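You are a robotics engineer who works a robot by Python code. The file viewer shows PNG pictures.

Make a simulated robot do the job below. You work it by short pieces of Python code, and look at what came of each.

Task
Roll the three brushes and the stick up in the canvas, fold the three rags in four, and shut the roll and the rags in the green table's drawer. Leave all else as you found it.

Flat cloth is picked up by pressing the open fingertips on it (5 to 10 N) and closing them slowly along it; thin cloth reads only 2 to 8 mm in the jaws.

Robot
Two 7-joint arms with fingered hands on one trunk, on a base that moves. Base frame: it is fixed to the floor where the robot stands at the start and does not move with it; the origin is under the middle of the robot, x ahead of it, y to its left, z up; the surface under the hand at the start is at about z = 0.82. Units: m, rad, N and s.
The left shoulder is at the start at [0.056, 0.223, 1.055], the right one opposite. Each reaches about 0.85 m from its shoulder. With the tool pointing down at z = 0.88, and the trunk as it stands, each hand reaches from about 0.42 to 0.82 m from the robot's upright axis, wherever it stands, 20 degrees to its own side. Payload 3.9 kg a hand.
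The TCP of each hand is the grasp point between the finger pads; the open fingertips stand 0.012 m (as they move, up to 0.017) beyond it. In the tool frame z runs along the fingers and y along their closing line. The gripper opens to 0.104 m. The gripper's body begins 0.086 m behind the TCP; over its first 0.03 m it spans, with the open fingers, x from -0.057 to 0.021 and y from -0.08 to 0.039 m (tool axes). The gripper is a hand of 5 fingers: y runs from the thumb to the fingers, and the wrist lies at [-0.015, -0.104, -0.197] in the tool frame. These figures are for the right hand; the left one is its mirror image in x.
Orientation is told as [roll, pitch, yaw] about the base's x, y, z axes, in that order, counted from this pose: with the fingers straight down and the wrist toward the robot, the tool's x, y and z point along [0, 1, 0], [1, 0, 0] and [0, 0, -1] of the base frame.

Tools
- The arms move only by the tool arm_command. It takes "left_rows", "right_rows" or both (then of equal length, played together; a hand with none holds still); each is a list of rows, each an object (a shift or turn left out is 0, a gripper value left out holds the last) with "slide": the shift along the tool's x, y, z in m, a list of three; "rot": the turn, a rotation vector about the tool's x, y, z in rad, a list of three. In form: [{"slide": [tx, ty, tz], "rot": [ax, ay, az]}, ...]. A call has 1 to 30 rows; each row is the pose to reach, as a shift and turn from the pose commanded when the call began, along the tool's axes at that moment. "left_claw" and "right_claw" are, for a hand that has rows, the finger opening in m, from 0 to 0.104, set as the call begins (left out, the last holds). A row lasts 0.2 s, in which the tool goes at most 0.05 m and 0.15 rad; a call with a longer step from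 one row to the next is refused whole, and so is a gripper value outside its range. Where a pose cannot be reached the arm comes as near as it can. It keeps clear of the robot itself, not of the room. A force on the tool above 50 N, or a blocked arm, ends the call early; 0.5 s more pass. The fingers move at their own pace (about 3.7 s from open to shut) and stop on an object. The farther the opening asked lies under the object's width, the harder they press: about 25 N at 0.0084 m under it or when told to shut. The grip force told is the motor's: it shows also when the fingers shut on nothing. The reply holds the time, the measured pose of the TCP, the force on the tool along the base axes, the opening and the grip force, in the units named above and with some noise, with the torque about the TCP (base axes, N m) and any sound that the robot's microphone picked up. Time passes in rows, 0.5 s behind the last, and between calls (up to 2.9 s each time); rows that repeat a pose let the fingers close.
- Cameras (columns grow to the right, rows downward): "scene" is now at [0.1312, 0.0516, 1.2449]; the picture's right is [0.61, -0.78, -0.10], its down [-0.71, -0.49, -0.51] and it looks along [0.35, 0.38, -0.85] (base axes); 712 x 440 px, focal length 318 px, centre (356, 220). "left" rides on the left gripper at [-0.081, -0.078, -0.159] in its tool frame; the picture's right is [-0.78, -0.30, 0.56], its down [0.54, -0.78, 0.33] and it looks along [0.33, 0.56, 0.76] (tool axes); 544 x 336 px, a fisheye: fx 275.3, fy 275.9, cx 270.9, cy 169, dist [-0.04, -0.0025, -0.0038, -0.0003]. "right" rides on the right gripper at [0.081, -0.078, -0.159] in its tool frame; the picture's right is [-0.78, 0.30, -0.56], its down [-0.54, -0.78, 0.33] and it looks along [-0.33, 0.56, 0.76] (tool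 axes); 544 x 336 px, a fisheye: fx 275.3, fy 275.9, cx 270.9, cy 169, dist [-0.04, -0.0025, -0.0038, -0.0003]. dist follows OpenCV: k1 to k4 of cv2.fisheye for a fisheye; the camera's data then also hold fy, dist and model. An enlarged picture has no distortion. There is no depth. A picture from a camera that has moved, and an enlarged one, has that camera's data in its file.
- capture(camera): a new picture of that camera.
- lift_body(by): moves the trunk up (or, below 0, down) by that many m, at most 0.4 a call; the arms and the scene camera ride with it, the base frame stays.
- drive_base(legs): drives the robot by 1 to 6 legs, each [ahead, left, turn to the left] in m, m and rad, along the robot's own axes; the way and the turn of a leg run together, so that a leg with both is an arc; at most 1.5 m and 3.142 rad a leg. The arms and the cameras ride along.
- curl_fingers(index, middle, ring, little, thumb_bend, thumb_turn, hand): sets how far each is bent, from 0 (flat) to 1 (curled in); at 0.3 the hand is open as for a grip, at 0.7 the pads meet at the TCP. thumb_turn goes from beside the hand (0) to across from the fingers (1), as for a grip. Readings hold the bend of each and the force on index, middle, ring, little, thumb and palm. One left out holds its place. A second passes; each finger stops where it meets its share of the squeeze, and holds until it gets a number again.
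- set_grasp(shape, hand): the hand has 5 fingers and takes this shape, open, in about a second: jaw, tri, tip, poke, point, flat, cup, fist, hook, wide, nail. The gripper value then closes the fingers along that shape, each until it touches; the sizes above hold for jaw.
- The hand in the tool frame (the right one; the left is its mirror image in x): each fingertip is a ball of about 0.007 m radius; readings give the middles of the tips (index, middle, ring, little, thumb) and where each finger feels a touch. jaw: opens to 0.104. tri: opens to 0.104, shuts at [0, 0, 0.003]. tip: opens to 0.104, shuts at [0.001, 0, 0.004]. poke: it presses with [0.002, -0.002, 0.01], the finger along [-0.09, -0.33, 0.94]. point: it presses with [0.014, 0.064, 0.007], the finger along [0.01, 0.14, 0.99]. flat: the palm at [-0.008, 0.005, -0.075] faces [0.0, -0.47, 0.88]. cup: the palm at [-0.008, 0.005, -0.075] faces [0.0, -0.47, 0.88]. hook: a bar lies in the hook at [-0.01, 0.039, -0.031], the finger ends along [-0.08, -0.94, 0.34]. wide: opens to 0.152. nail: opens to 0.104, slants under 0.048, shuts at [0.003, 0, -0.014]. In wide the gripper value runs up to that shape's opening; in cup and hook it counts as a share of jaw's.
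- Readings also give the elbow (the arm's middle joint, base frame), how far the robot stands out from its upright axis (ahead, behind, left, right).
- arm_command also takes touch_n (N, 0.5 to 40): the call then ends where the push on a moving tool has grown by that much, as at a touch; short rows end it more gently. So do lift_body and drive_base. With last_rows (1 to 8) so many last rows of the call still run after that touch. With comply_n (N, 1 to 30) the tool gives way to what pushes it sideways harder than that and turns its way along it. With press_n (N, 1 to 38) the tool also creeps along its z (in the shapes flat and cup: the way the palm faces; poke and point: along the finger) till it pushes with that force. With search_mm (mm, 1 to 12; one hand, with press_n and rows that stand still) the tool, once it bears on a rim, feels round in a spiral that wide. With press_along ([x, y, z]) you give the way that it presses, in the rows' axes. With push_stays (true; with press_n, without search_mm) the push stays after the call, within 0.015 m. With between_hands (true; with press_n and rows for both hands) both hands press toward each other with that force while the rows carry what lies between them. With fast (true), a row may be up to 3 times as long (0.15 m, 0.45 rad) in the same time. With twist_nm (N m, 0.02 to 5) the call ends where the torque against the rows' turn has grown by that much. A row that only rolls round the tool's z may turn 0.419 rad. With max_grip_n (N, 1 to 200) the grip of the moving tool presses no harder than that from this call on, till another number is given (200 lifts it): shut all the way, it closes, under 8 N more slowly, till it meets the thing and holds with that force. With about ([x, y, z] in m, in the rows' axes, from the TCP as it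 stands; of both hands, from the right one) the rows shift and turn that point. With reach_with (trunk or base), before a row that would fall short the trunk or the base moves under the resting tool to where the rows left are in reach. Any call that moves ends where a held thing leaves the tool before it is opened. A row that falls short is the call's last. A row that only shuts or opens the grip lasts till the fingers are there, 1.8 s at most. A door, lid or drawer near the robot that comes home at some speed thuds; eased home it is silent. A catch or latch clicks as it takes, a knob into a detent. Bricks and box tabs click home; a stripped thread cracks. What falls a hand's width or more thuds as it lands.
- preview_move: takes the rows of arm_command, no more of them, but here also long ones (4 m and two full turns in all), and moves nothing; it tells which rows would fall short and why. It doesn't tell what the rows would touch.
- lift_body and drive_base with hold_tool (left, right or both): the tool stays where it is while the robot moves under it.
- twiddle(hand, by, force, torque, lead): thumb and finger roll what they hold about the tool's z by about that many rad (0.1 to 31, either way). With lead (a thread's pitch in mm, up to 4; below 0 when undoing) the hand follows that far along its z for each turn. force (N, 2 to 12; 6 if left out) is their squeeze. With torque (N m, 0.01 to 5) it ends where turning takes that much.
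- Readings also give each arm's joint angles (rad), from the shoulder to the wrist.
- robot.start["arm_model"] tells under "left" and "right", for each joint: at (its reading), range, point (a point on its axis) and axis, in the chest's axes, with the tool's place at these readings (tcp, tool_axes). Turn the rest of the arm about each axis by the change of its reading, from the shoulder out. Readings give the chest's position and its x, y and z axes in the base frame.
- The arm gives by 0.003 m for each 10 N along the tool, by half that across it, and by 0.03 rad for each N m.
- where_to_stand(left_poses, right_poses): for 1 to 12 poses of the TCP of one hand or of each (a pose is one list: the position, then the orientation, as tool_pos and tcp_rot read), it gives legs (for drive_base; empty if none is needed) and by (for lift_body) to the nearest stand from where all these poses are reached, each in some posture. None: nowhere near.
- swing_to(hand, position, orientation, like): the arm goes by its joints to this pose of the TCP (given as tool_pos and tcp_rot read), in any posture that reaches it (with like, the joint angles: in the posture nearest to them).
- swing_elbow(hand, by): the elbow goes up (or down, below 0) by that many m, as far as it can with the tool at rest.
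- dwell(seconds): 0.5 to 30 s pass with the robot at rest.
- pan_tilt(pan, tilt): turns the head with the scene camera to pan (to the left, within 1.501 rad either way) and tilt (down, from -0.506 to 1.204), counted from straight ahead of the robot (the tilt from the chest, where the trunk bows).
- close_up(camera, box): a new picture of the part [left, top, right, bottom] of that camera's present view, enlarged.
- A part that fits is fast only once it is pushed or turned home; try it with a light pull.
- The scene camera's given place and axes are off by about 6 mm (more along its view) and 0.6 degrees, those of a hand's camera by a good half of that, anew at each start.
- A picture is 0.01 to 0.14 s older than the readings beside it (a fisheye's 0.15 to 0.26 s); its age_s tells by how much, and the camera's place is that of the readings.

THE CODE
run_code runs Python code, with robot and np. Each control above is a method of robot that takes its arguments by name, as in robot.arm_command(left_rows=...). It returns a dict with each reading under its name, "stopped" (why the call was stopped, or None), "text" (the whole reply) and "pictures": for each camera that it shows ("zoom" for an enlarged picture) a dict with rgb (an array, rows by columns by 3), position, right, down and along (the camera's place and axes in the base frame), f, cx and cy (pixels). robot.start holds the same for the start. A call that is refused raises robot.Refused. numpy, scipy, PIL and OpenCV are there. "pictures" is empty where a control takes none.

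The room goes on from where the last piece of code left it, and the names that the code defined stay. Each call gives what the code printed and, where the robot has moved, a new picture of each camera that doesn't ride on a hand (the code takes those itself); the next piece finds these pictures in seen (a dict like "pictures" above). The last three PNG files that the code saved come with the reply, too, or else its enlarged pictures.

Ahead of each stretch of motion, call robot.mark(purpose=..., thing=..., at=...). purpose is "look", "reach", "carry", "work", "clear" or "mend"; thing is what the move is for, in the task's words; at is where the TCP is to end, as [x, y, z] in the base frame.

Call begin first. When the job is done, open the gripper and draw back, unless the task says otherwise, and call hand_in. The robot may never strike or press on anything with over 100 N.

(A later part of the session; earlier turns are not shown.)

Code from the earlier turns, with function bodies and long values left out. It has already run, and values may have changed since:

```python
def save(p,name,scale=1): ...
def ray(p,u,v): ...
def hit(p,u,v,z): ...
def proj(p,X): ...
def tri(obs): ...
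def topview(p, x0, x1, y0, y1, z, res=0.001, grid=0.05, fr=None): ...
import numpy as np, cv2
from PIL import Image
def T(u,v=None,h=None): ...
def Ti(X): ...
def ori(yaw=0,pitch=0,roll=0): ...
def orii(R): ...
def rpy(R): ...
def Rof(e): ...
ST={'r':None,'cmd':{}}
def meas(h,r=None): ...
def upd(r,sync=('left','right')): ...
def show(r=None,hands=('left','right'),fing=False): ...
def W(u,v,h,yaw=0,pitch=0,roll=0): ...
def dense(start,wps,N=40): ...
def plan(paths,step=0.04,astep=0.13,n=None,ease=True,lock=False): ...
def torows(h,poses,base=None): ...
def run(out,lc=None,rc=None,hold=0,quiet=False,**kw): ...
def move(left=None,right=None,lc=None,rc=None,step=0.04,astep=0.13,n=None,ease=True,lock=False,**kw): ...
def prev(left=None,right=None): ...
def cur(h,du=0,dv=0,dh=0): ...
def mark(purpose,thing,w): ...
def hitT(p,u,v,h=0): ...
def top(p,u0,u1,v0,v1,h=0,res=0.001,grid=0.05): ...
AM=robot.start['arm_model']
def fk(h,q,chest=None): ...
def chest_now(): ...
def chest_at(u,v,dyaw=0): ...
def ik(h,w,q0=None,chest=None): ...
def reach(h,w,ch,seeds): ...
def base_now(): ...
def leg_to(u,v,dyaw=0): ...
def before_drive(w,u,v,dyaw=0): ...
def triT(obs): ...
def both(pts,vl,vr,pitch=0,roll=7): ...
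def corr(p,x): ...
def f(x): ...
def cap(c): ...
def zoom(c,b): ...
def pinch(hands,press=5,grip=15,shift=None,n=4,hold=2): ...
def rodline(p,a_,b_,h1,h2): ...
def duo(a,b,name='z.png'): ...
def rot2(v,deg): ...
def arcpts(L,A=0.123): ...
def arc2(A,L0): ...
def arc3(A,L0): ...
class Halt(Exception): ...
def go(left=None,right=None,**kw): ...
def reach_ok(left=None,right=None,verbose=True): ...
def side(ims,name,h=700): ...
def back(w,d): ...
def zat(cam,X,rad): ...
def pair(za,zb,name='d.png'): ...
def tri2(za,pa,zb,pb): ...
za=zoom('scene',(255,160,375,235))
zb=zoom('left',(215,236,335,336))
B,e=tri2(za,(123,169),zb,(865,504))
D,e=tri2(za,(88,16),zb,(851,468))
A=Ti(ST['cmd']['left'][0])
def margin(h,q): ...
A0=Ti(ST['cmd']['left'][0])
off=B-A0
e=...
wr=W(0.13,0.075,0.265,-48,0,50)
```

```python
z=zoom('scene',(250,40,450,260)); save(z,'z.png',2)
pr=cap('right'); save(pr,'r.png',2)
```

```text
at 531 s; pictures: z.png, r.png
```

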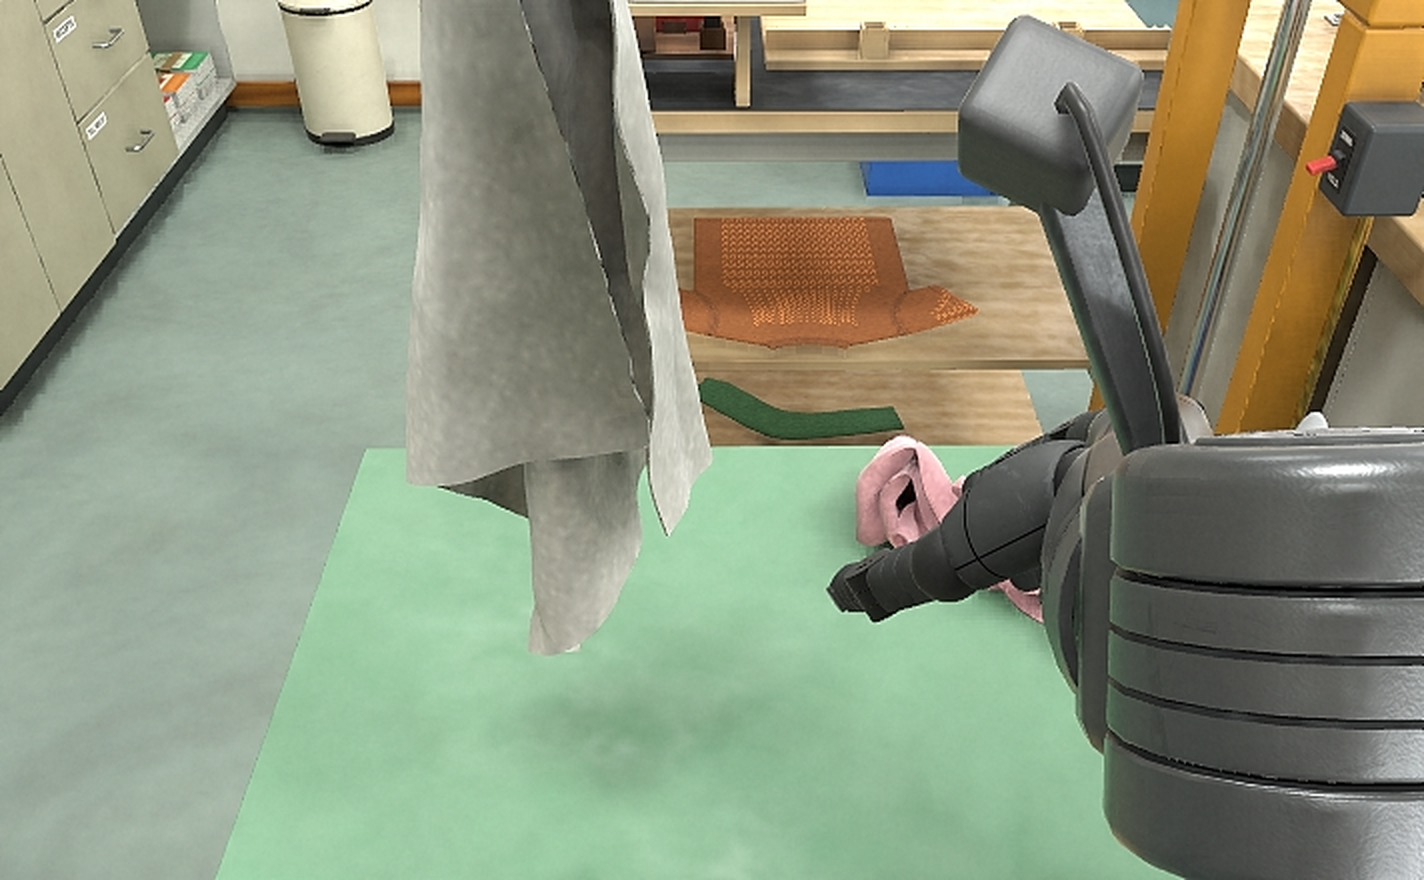

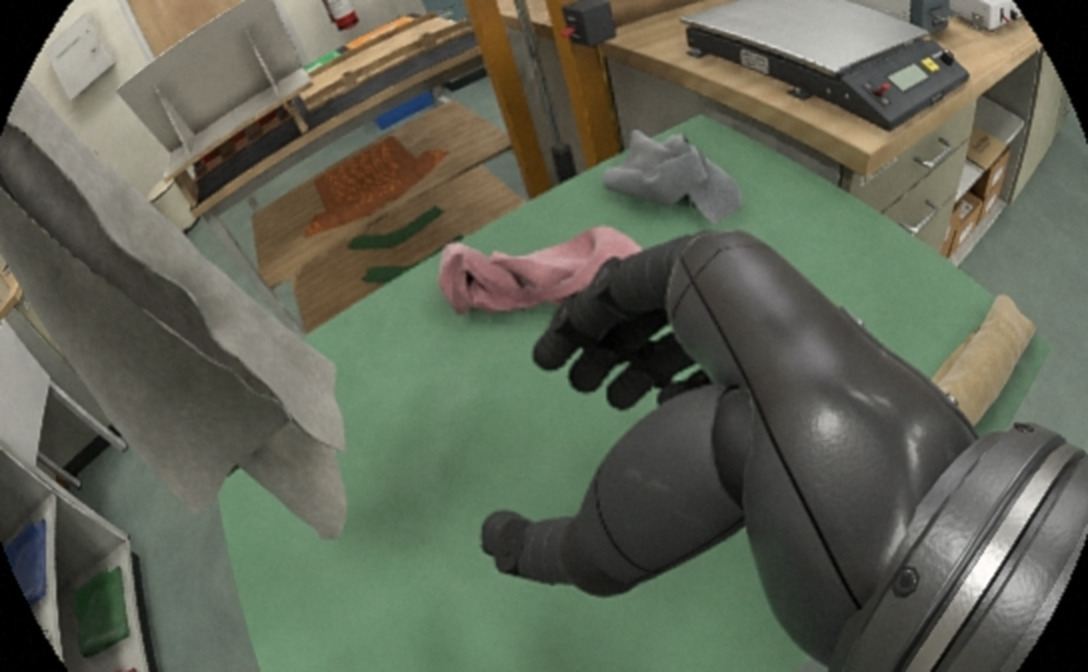

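```python
Bp=triT([(z,668/2,536/2),(pr,340/2,450/2)]); Dp=triT([(z,647/2,449/2),(pr,288/2,418/2)]); print(Bp,Dp)
za=zat('scene',Bp[0]+[0,0,0.02],35); zb=zat('right',Bp[0]+[0,0,0.02],50); pair(za,zb)
```

```text
(array([0.2424, 0.1694, 0.1897]), [0.0018, 0.0018]) (array([0.2395, 0.1767, 0.236 ]), [0.0018, 0.0018])
offset 712
at 533 s; pictures: d.png
```

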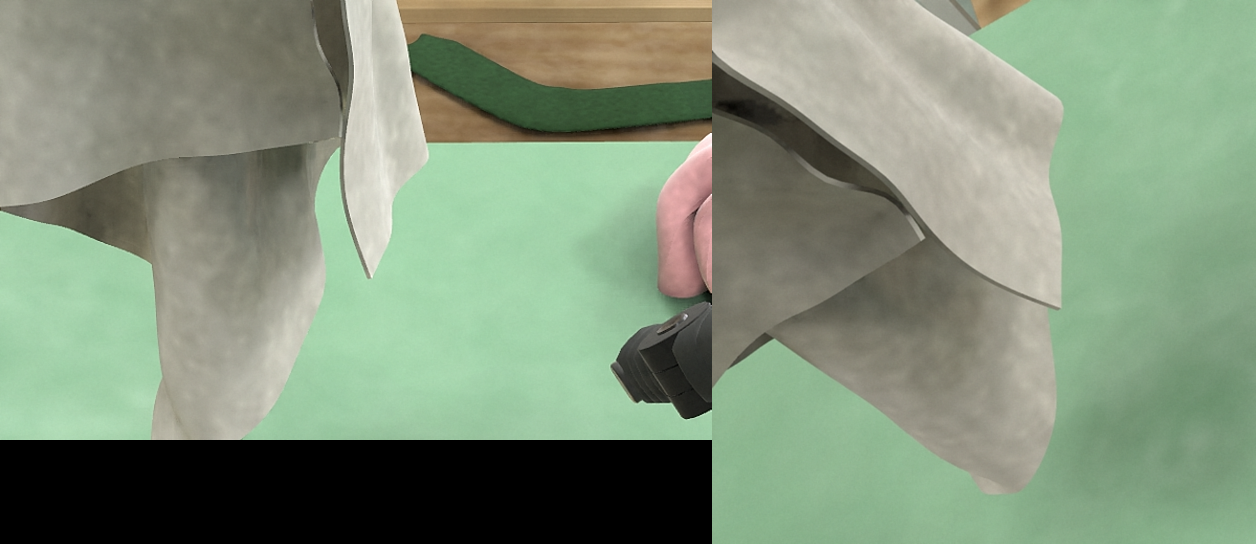

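```python
Bp,e=tri2(za,(370,277),zb,(1060,308)); print(Bp,e)
print('D',tri2(za,(340,138),zb,(922,238)))
print('pleat',tri2(za,(428,157),zb,(1063,105)))
print('mid',tri2(za,(394,200),zb,(1050,190)))
print('edge',tri2(za,(341,180),zb,(955,265)))
```

```text
[0.218  0.1654 0.2079] [0.0006, 0.0006]
D (array([0.2168, 0.1723, 0.2518]), [0.0013, 0.0013])
pleat (array([0.2933, 0.15  , 0.1979]), [0.0007, 0.0007])
mid (array([0.2573, 0.1593, 0.2061]), [0.0003, 0.0003])
edge (array([0.2172, 0.1725, 0.2393]), [0.0013, 0.0013])
at 533 s; pictures: none, as the robot has not moved
```

```python
za=zat('scene',Bp,35); zb=zat('right',Bp,50)
print(proj(za,T(Bp)),proj(zb,T(Bp))); pair(za,zb,'d0.png')
for y,ro in [(-65,55),(-62,50),(-60,45)]:
    w=W(0.231,0.1635,0.222,y,0,ro)
    if reach_ok(right=[back(w,0.05),w]): print('use',y,ro); break
```

```text
[355.9215 218.8459] [310.2097 238.8269]
offset 712
use -65 55
at 533 s; pictures: scene, d0.png
```

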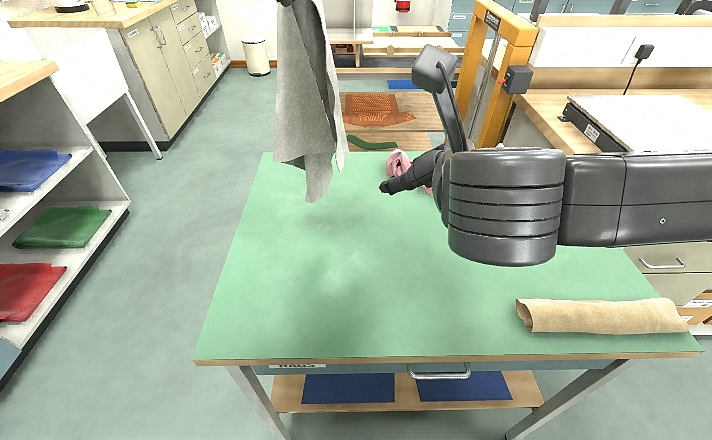

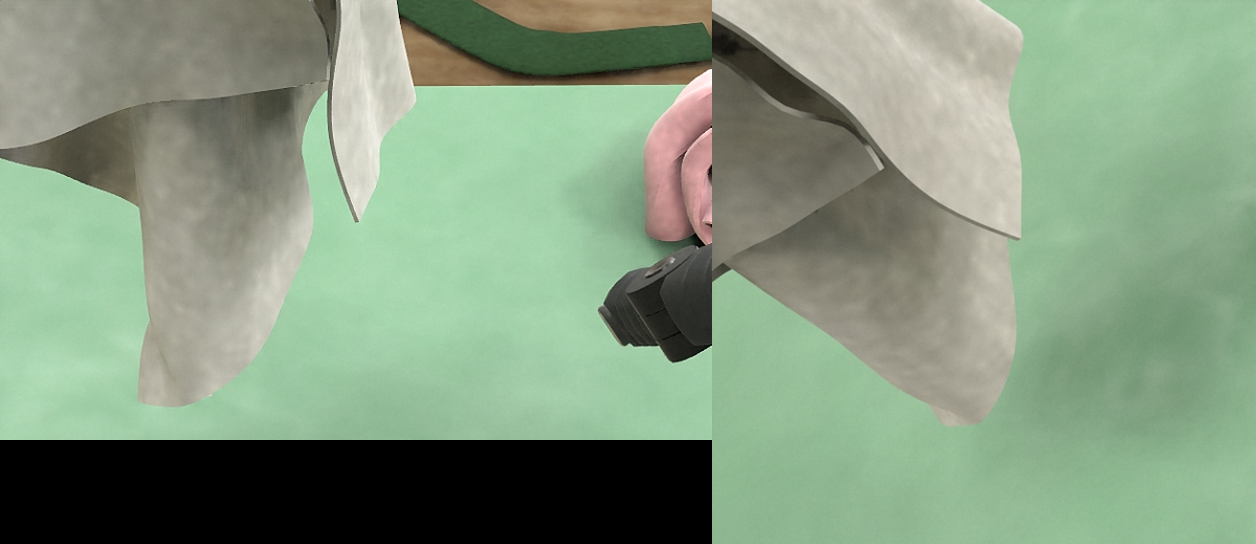

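```python
w=W(0.231,0.1625,0.2245,-65,0,55)
mark('reach','the white rag',w)
r=go(right=[W(0.185,0.145,0.237,-63,0,54),w],rc=0.042,step=0.025)
a=zat('right',Bp,60)
r=move(right=[cur('right')],rc=0.0,max_grip_n=20,n=1,hold=2,ease=False)
b=zat('right',Bp,60)
Image.fromarray(np.hstack([a['rgb'],b['rgb']])).save('d.png')
```

```text
right uvh [0.2301 0.1638 0.2242] ypr [-64.7   0.2  55. ] F [-0.2 -1.  -0.1] w 0.0426 gf 0.0 ff [0.1, 0.0, 0.1, 0.0, 0.0, 0.1] q [ 1.92  0.17 -1.81  1.77 -2.38  1.68 -0.06]
  > right joints allow a turn about the tool's z of: [4.538, -1.047]
right uvh [0.2302 0.1637 0.2243] ypr [-64.7   0.2  55. ] F [-0.3 -1.2 -0.2] w 0.0 gf 20.1 ff [0.0, 0.0, 0.1, 0.0, 0.0, 0.1] q [ 1.92  0.17 -1.81  1.77 -2.38  1.68 -0.06]
  > right joints allow a turn about the tool's z of: [4.538, -1.047]
at 540 s; pictures: scene, d.png
```

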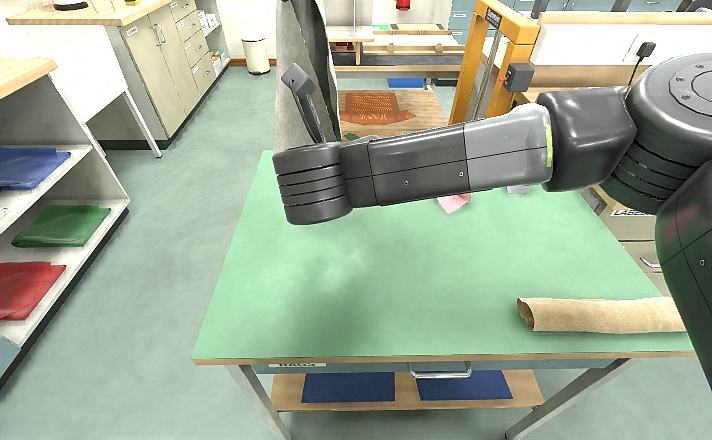

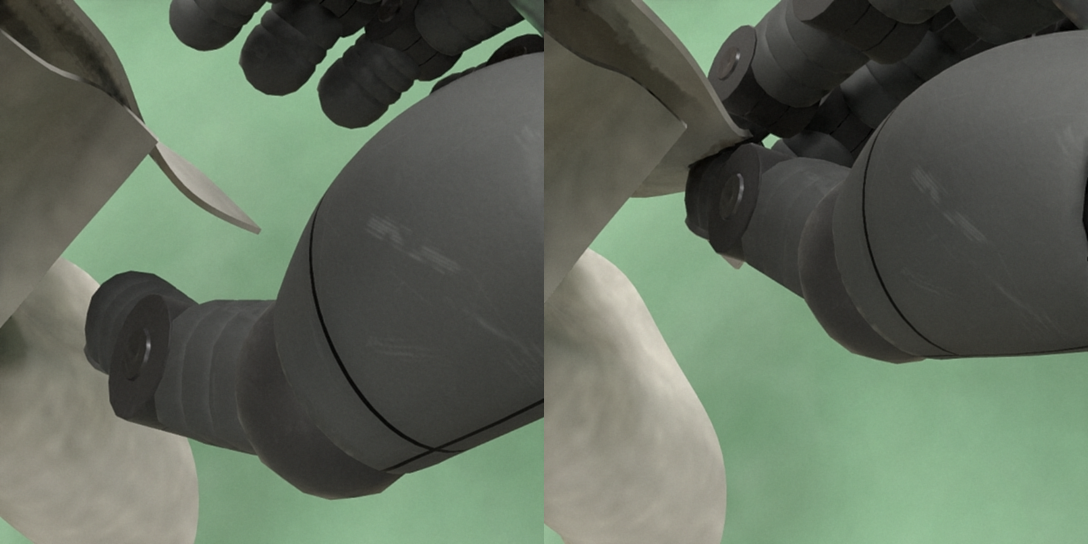

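```python
mark('work','the white rag',W(0.27,0.335,0.32))
r=go(left=[W(0.26,0.275,0.42,45,-12,-25),W(0.27,0.333,0.32,0,-20,-3)],
     right=[W(0.25,0.115,0.265,-32,-10,30),W(0.27,0.087,0.32,0,-20,3)],step=0.04,astep=0.14,lock=True)
```

```text
left uvh [0.2696 0.3327 0.3203] ypr [  0.6 -20.3  -3.5] F [0.1 0.6 0.6] w 0.0 gf 19.7 ff [0.0, 0.1, 0.0, 0.0, 0.0, 0.1] q [ 2.34  0.72 -2.04  1.72  1.2  -0.94  1.21]
right uvh [0.2696 0.0874 0.3203] ypr [ -0.2 -20.2   3.2] F [-0.1 -0.5 -0.4] w 0.0 gf 19.5 ff [0.0, 0.0, 0.0, 0.0, 0.0, 0.0] q [ 2.23  0.44 -1.87  1.61 -2.    1.08 -1.79]
  > left joints allow a turn about the tool's z of: [2.269, -2.269]
  > right joints allow a turn about the tool's z of: [1.92, -0.698]
at 544 s; pictures: scene
```

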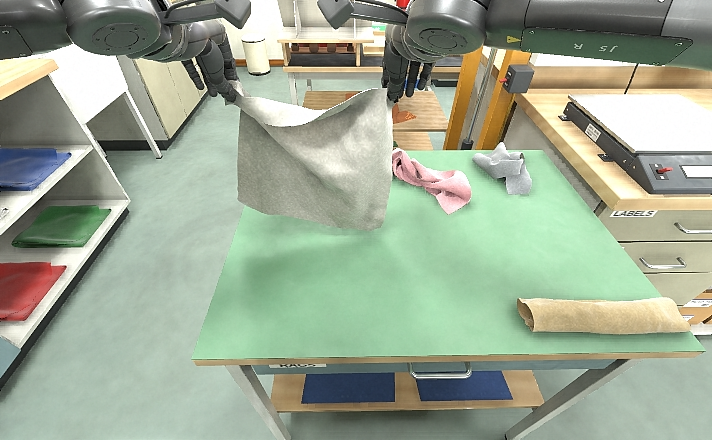

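```python
z=zoom('scene',(200,30,460,260)); save(z,'z.png',2)
duo(cap('left'),cap('right'),'d.png')
```

```text
at 545 s; pictures: z.png, d.png
```

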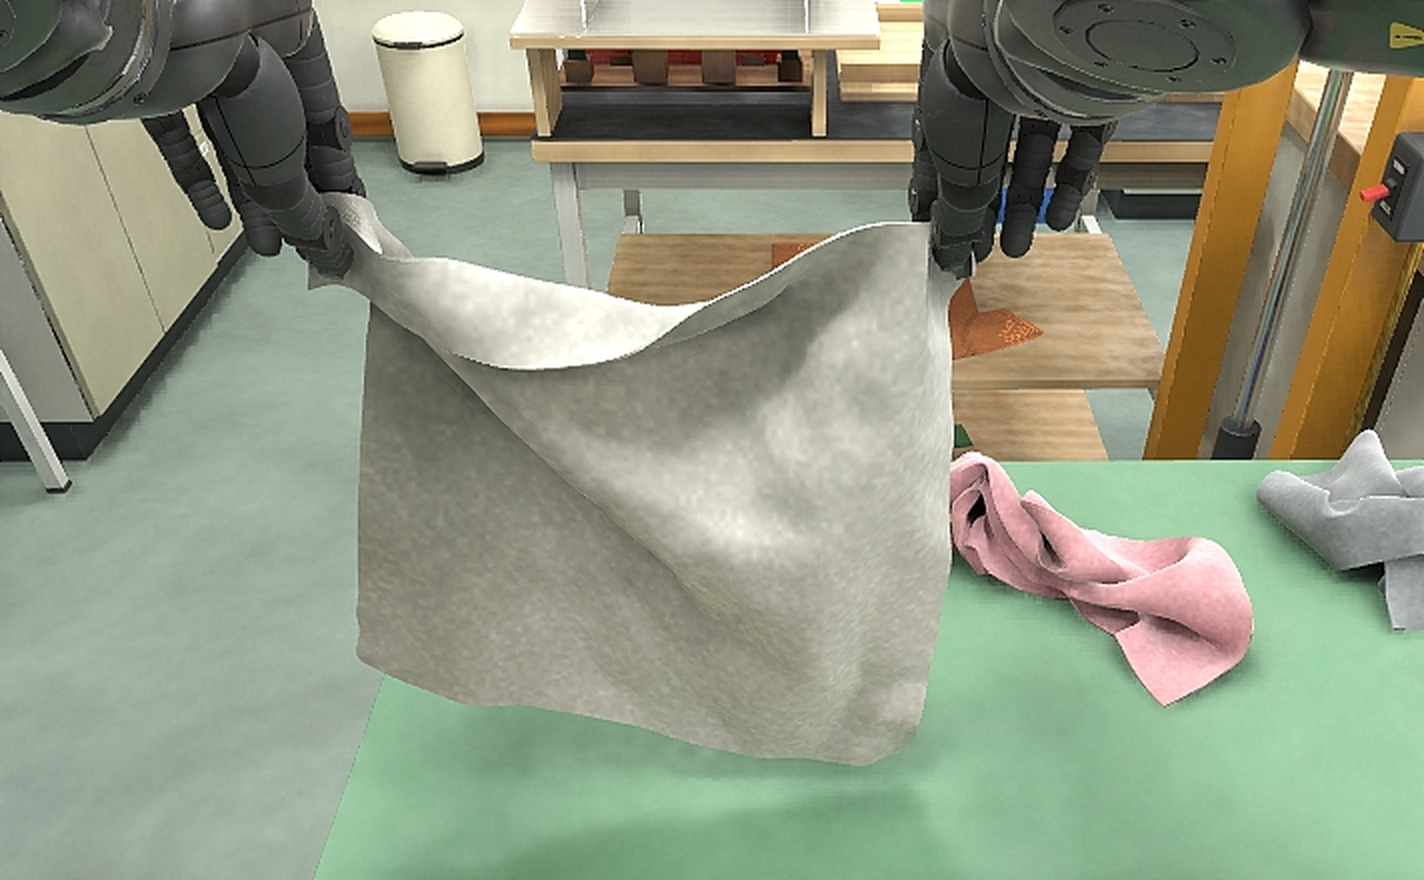

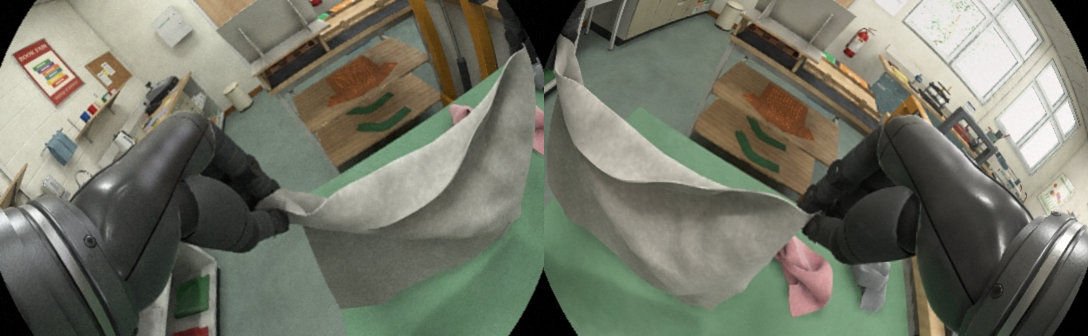

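```python
r=go(left=[W(0.25,0.345,0.30,45,5,-10)],right=[W(0.25,0.077,0.30,0,-12,0)],step=0.03,astep=0.12,lock=True)
z=zoom('scene',(200,30,460,260)); save(z,'z.png',2)
duo(cap('left'),cap('right'),'d.png')
```

```text
left uvh [0.2501 0.3452 0.3001] ypr [44.6  5.  -9.6] F [-0.   0.6  0.1] w 0.0 gf 20.0 ff [0.0, 0.1, 0.0, 0.0, 0.1, 0.0] q [ 2.3   0.52 -2.01  1.42  1.57 -1.45  1.66]
right uvh [0.2502 0.0763 0.3004] ypr [  0.1 -11.6  -0.3] F [-0.  -0.3 -0.4] w 0.0 gf 20.3 ff [0.1, 0.1, 0.0, 0.1, 0.0, 0.0] q [ 2.23  0.43 -1.87  1.58 -1.84  1.16 -1.91]
  > left joints allow a turn about the tool's z of: [2.618, -1.222]
  > right joints allow a turn about the tool's z of: [1.745, -0.698]
at 548 s; pictures: scene, z.png, d.png
```

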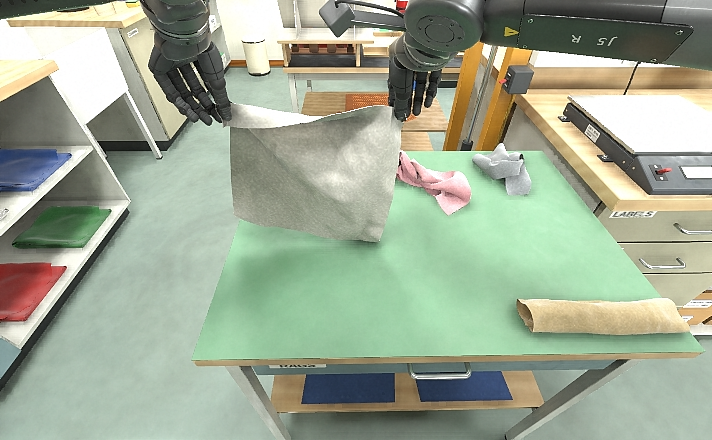

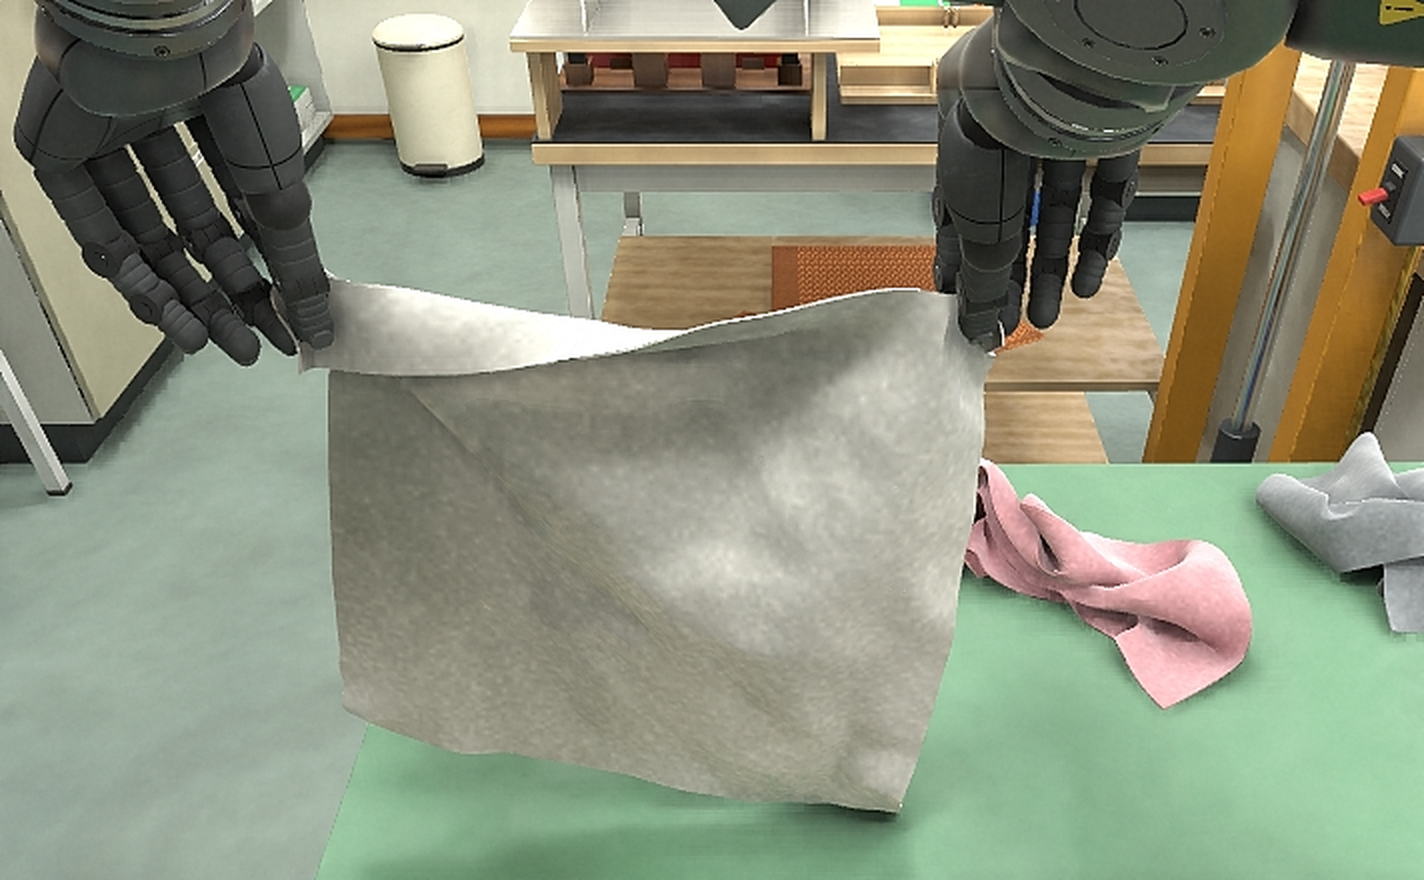

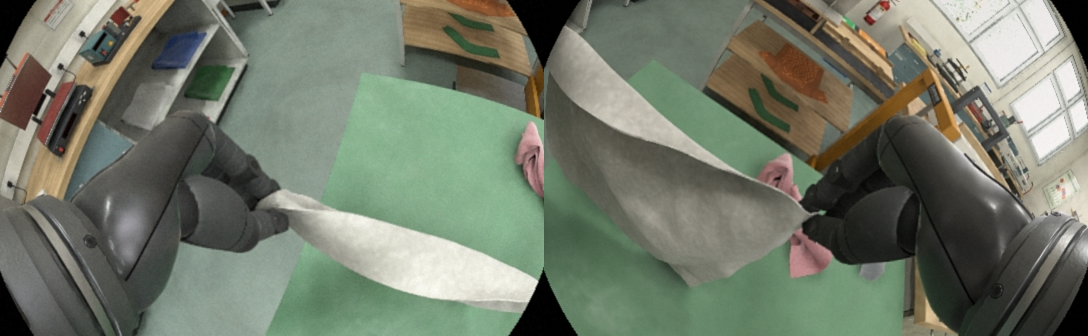

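```python
def hitU(p,px,py,u):
    a=Ti(p['position']); b=hitT(p,px,py,a[2]-0.1); d=b-a; return a+d*(u-a[0])/d[0]
z=zoom('scene',(200,30,460,260)); save(z,'z.png',2)
for n_,(x,y) in dict(C=(897,812),D=(343,708),A=(300,372),Bt=(1003,345),fold=(332,277),topR=(930,290)).items(): print(n_,hitU(z,x/2,y/2,0.25))
for (u,h) in [(0.03,0.31),(0.06,0.3),(0.15,0.2),(0.3,0.07),(0.2,0.14),(0.075,0.025)]:
    s=f'{u},{h}: '
    for pi in (-20,0,20,40,55):
        q,e=ik('left',W(u,0.35,h,10,pi,0)); q2,e2=ik('right',W(u,0.07,h,0,pi,0))
        s+=f'| p{pi} L{e:.3f}/{margin("left",q):.2f} R{e2:.3f}/{margin("right",q2):.2f} '
    print(s)
```

```text
C [0.25   0.0873 0.0002]
D [0.25   0.3832 0.0818]
A [0.25   0.3532 0.2725]
Bt [0.25   0.0616 0.2865]
fold [0.25   0.3296 0.3131]
topR [0.25   0.0937 0.3096]
0.03,0.31: | p-20 L0.007/0.03 R0.000/0.11 | p0 L0.000/0.26 R0.000/0.36 | p20 L0.000/0.37 R0.000/0.47 | p40 L0.000/0.22 R0.000/0.28 | p55 L0.000/0.08 R0.000/0.12 
0.06,0.3: | p-20 L0.000/0.06 R0.000/0.16 | p0 L0.000/0.32 R0.000/0.43 | p20 L0.000/0.41 R0.000/0.48 | p40 L0.000/0.24 R0.000/0.27 | p55 L0.000/0.08 R0.000/0.09 
0.15,0.2: | p-20 L0.000/0.23 R0.000/0.33 | p0 L0.000/0.48 R0.000/0.58 | p20 L0.000/0.59 R0.000/0.65 | p40 L0.000/0.40 R0.000/0.37 | p55 L0.000/0.18 R0.000/0.12 
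0.3,0.07: | p-20 L0.000/0.37 R0.000/0.27 | p0 L0.000/0.40 R0.000/0.56 | p20 L0.000/0.61 R0.000/0.51 | p40 L0.016/0.10 R0.029/0.10 | p55 L0.054/0.09 R0.067/0.09 
0.2,0.14: | p-20 L0.000/0.38 R0.000/0.36 | p0 L0.000/0.42 R0.000/0.58 | p20 L0.000/0.55 R0.000/0.69 | p40 L0.000/0.48 R0.000/0.41 | p55 L0.000/0.19 R0.001/0.10 
0.075,0.025: | p-20 L0.000/0.10 R0.000/0.03 | p0 L0.000/0.22 R0.000/0.33 | p20 L0.000/0.34 R0.000/0.50 | p40 L0.000/0.47 R0.000/0.60 | p55 L0.000/0.57 R0.000/0.54
at 548 s; pictures: z.png
```

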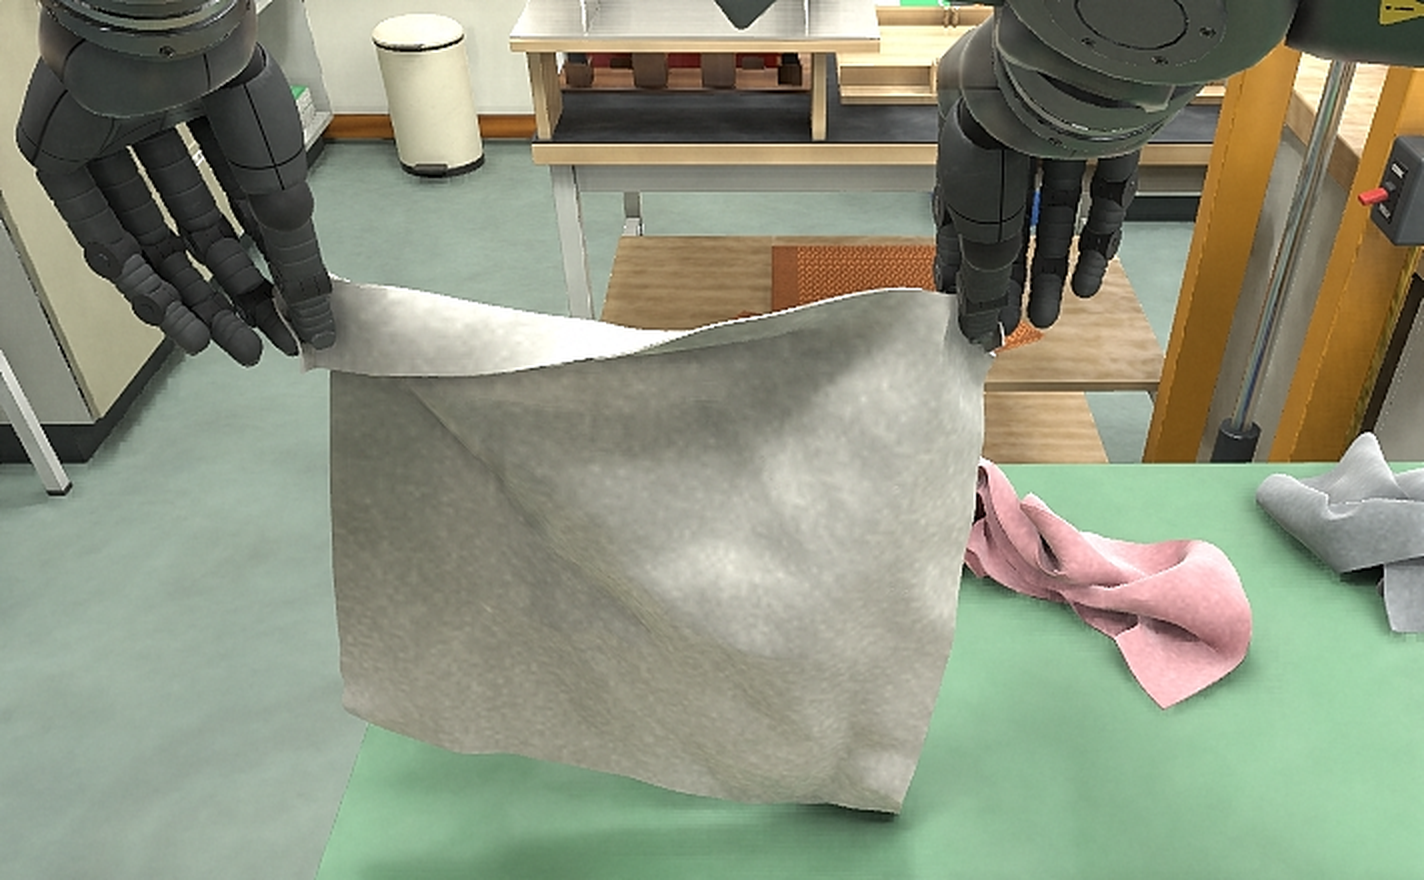

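```python
mark('work','the white rag',W(0.05,0.345,0.315))
r=go(left=[W(0.16,0.346,0.32,25,28,-5),W(0.05,0.345,0.315,12,50,0)],right=[W(0.16,0.074,0.335,0,2,0),W(0.05,0.071,0.33,0,12,0)],step=0.03,astep=0.12,lock=True)
robot.dwell(seconds=0.7)
p=cap('scene'); save(p,'s.png',2)
duo(cap('left'),cap('right'),'d.png')
```

```text
left uvh [0.0501 0.3443 0.3148] ypr [12.  50.1 -0.2] F [0.3 0.5 0.4] w 0.0 gf 20.1 ff [0.0, 0.0, 0.1, 0.0, 0.0, 0.0] q [ 2.26  0.71 -1.83  1.5   2.22 -1.87  1.05]
right uvh [0.0496 0.0712 0.3291] ypr [-0.2 11.4  0.1] F [-0.2  0.  -0.4] w 0.0 gf 19.5 ff [0.0, 0.1, 0.0, 0.0, 0.0, 0.0] q [ 2.43  0.56 -1.72  1.9  -1.29  1.51 -1.84]
  > left joints allow a turn about the tool's z of: [2.094, -0.873]
  > right joints allow a turn about the tool's z of: [1.92, -1.047]
at 554 s; pictures: scene, s.png, d.png
```

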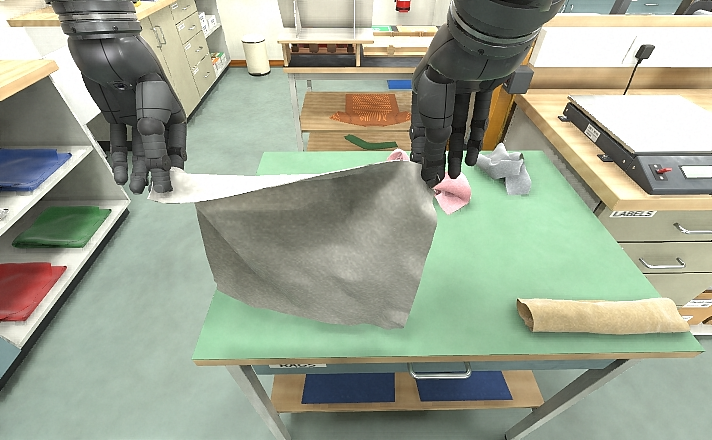

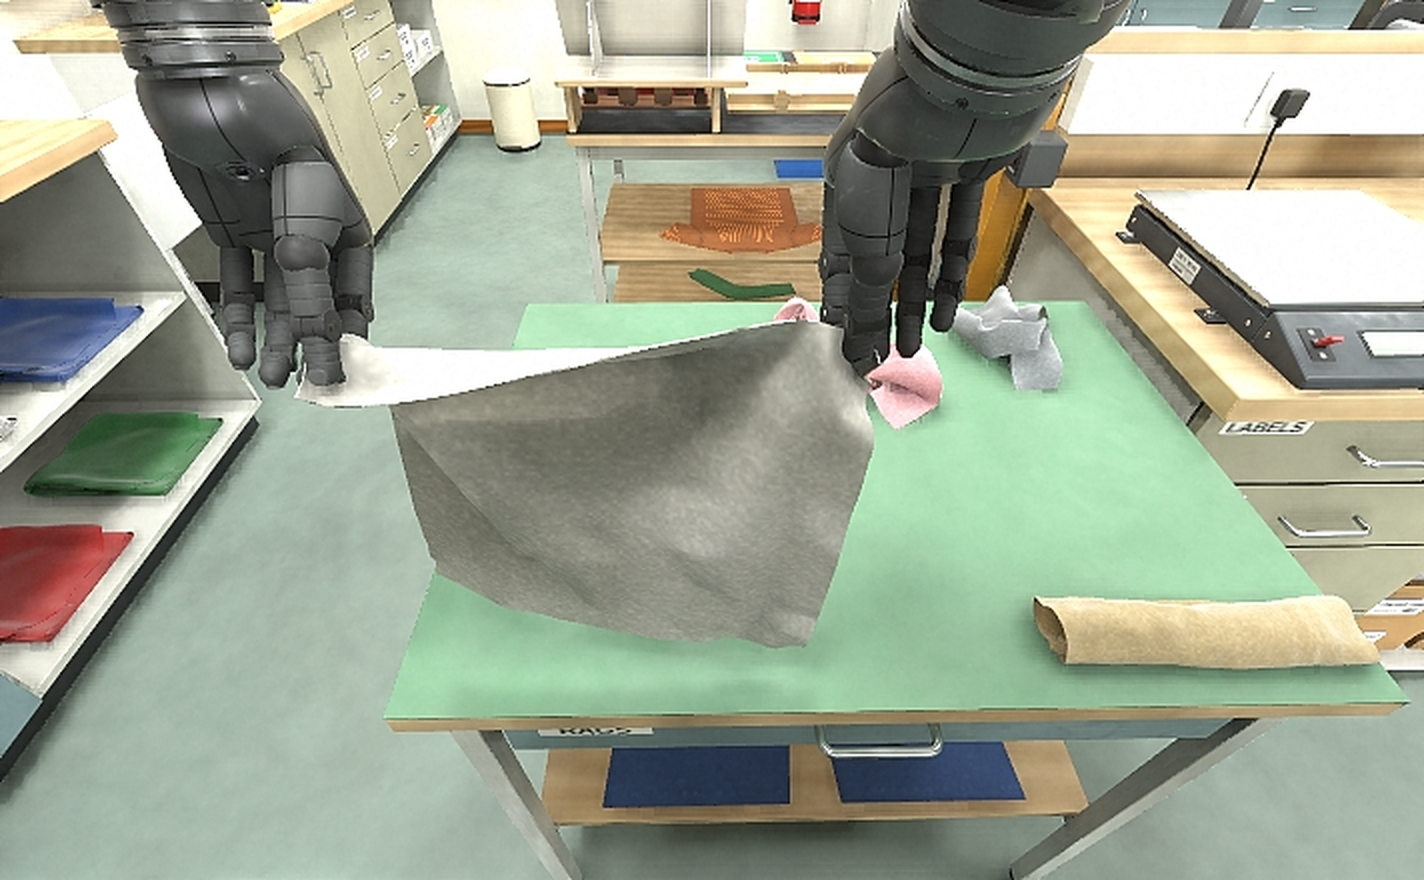

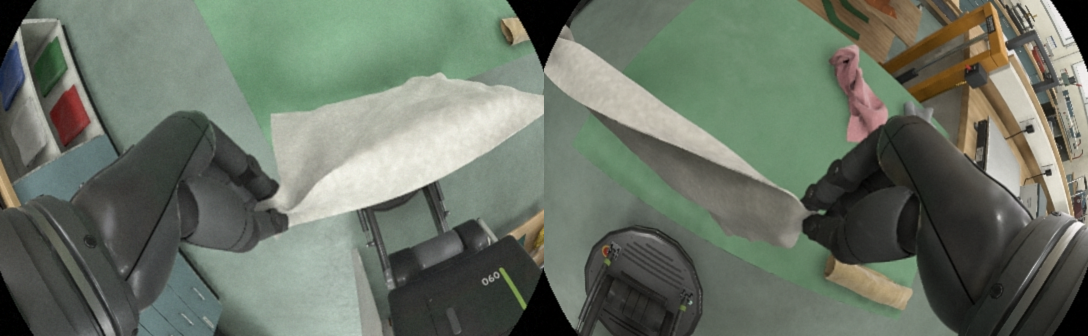

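```python
p=cap('scene'); pl=cap('left'); pr=cap('right')
za=zoom('scene',(170,230,440,350)); save(za,'z.png',1.5)
save(pl,'l.png',2); save(pr,'r.png',2)
print(triT([(p,435/2,568/2),(pl,271,114)]))
print(triT([(p,808/2,645/2),(pr,246,247)]))
```

```text
(array([0.0861, 0.3641, 0.0792]), [0.003, 0.003])
(array([0.024 , 0.0357, 0.1249]), [0.0491, 0.0491])
at 554 s; pictures: z.png, l.png, r.png
```

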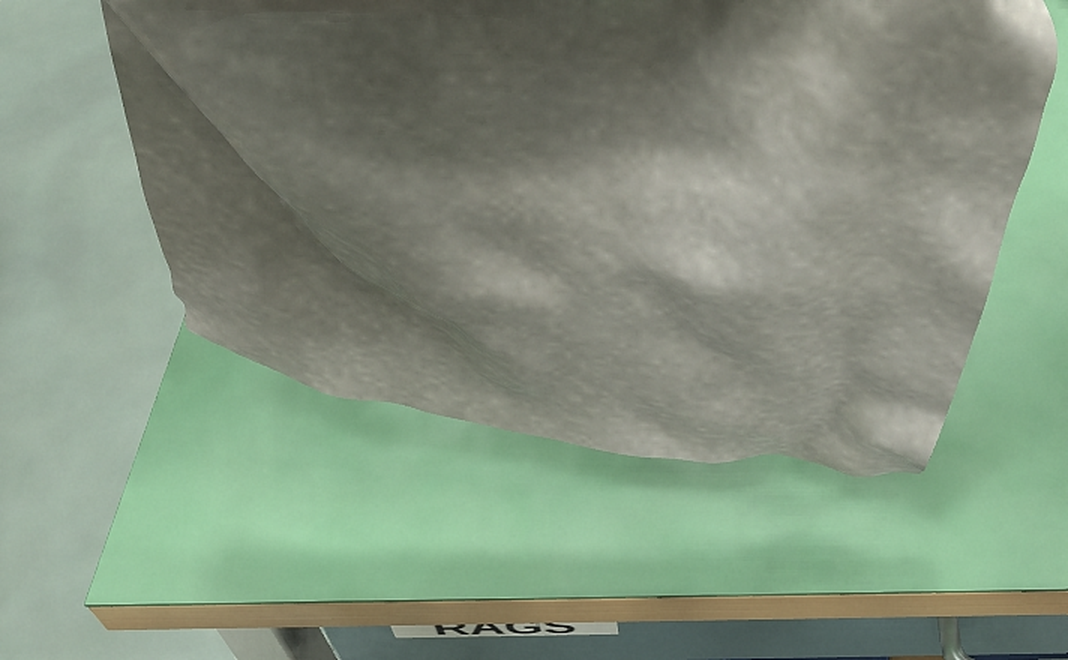

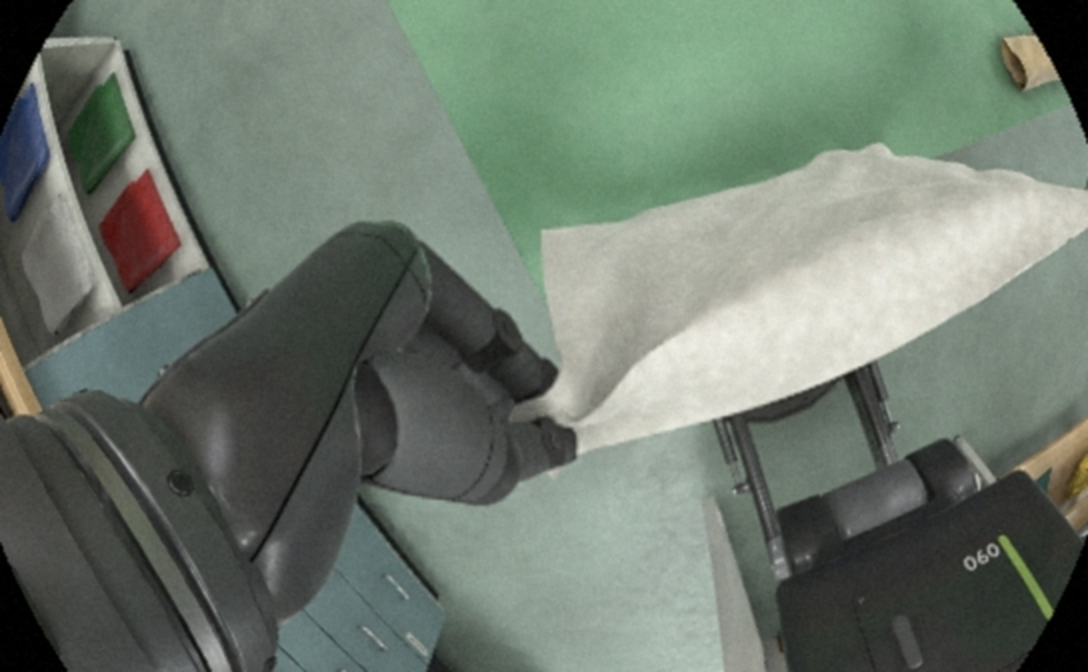

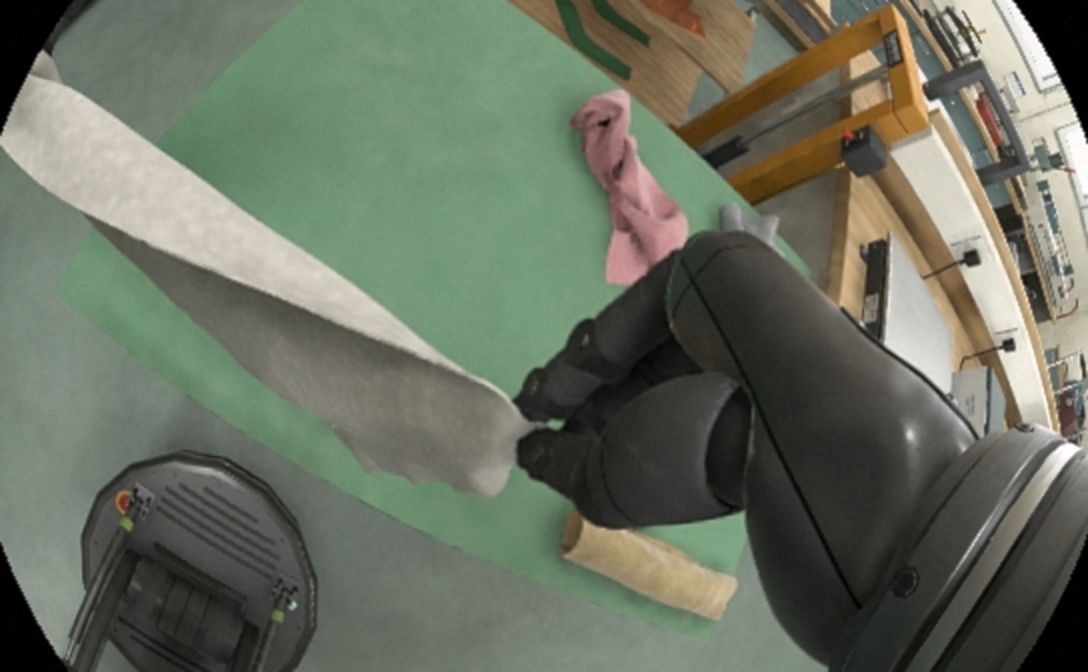

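```python
Lp=[(0.015,0.262,48),(0.09,0.222,45),(0.166,0.178,40),(0.243,0.111,33),(0.286,0.056,27)]
Rp=[(0.028,0.315,12),(0.10,0.276,12),(0.172,0.233,12),(0.258,0.164,10),(0.313,0.101,8)]
LW=[W(u,0.345,h,12,pi,0) for u,h,pi in Lp]; RW=[W(u,0.073,h,0,pi,0) for u,h,pi in Rp]
mark('work','the white rag',LW[-1])
r=go(left=LW,right=RW,step=0.028,lock=True)
p=cap('scene'); save(p,'s.png',1.5)
Image.fromarray(top(p,-0.02,0.4,-0.02,0.45,0.003,0.0006)).save('t.png')
duo(cap('left'),cap('right'),'d.png')
```

```text
left uvh [0.2865 0.346  0.0563] ypr [12.  26.9  0.1] F [-0.1 -0.2  0.8] w 0.0 gf 19.5 ff [0.0, 0.1, 0.0, 0.0, 0.1, 0.1] q [ 1.75  0.36 -1.97  0.86  1.77 -1.23  0.7 ]
right uvh [0.312  0.0736 0.0997] ypr [ 0.3  8.4 -0.2] F [-0.   0.7 -0.3] w 0.0 gf 20.4 ff [0.0, 0.0, 0.1, 0.1, 0.1, 0.1] q [ 1.81  0.23 -1.92  1.04 -1.66  1.04 -2.27]
  > left joints allow a turn about the tool's z of: [0.873, -0.698]
  > right joints allow a turn about the tool's z of: [0.873, -0.349]
at 560 s; pictures: scene, s.png, t.png, d.png
```

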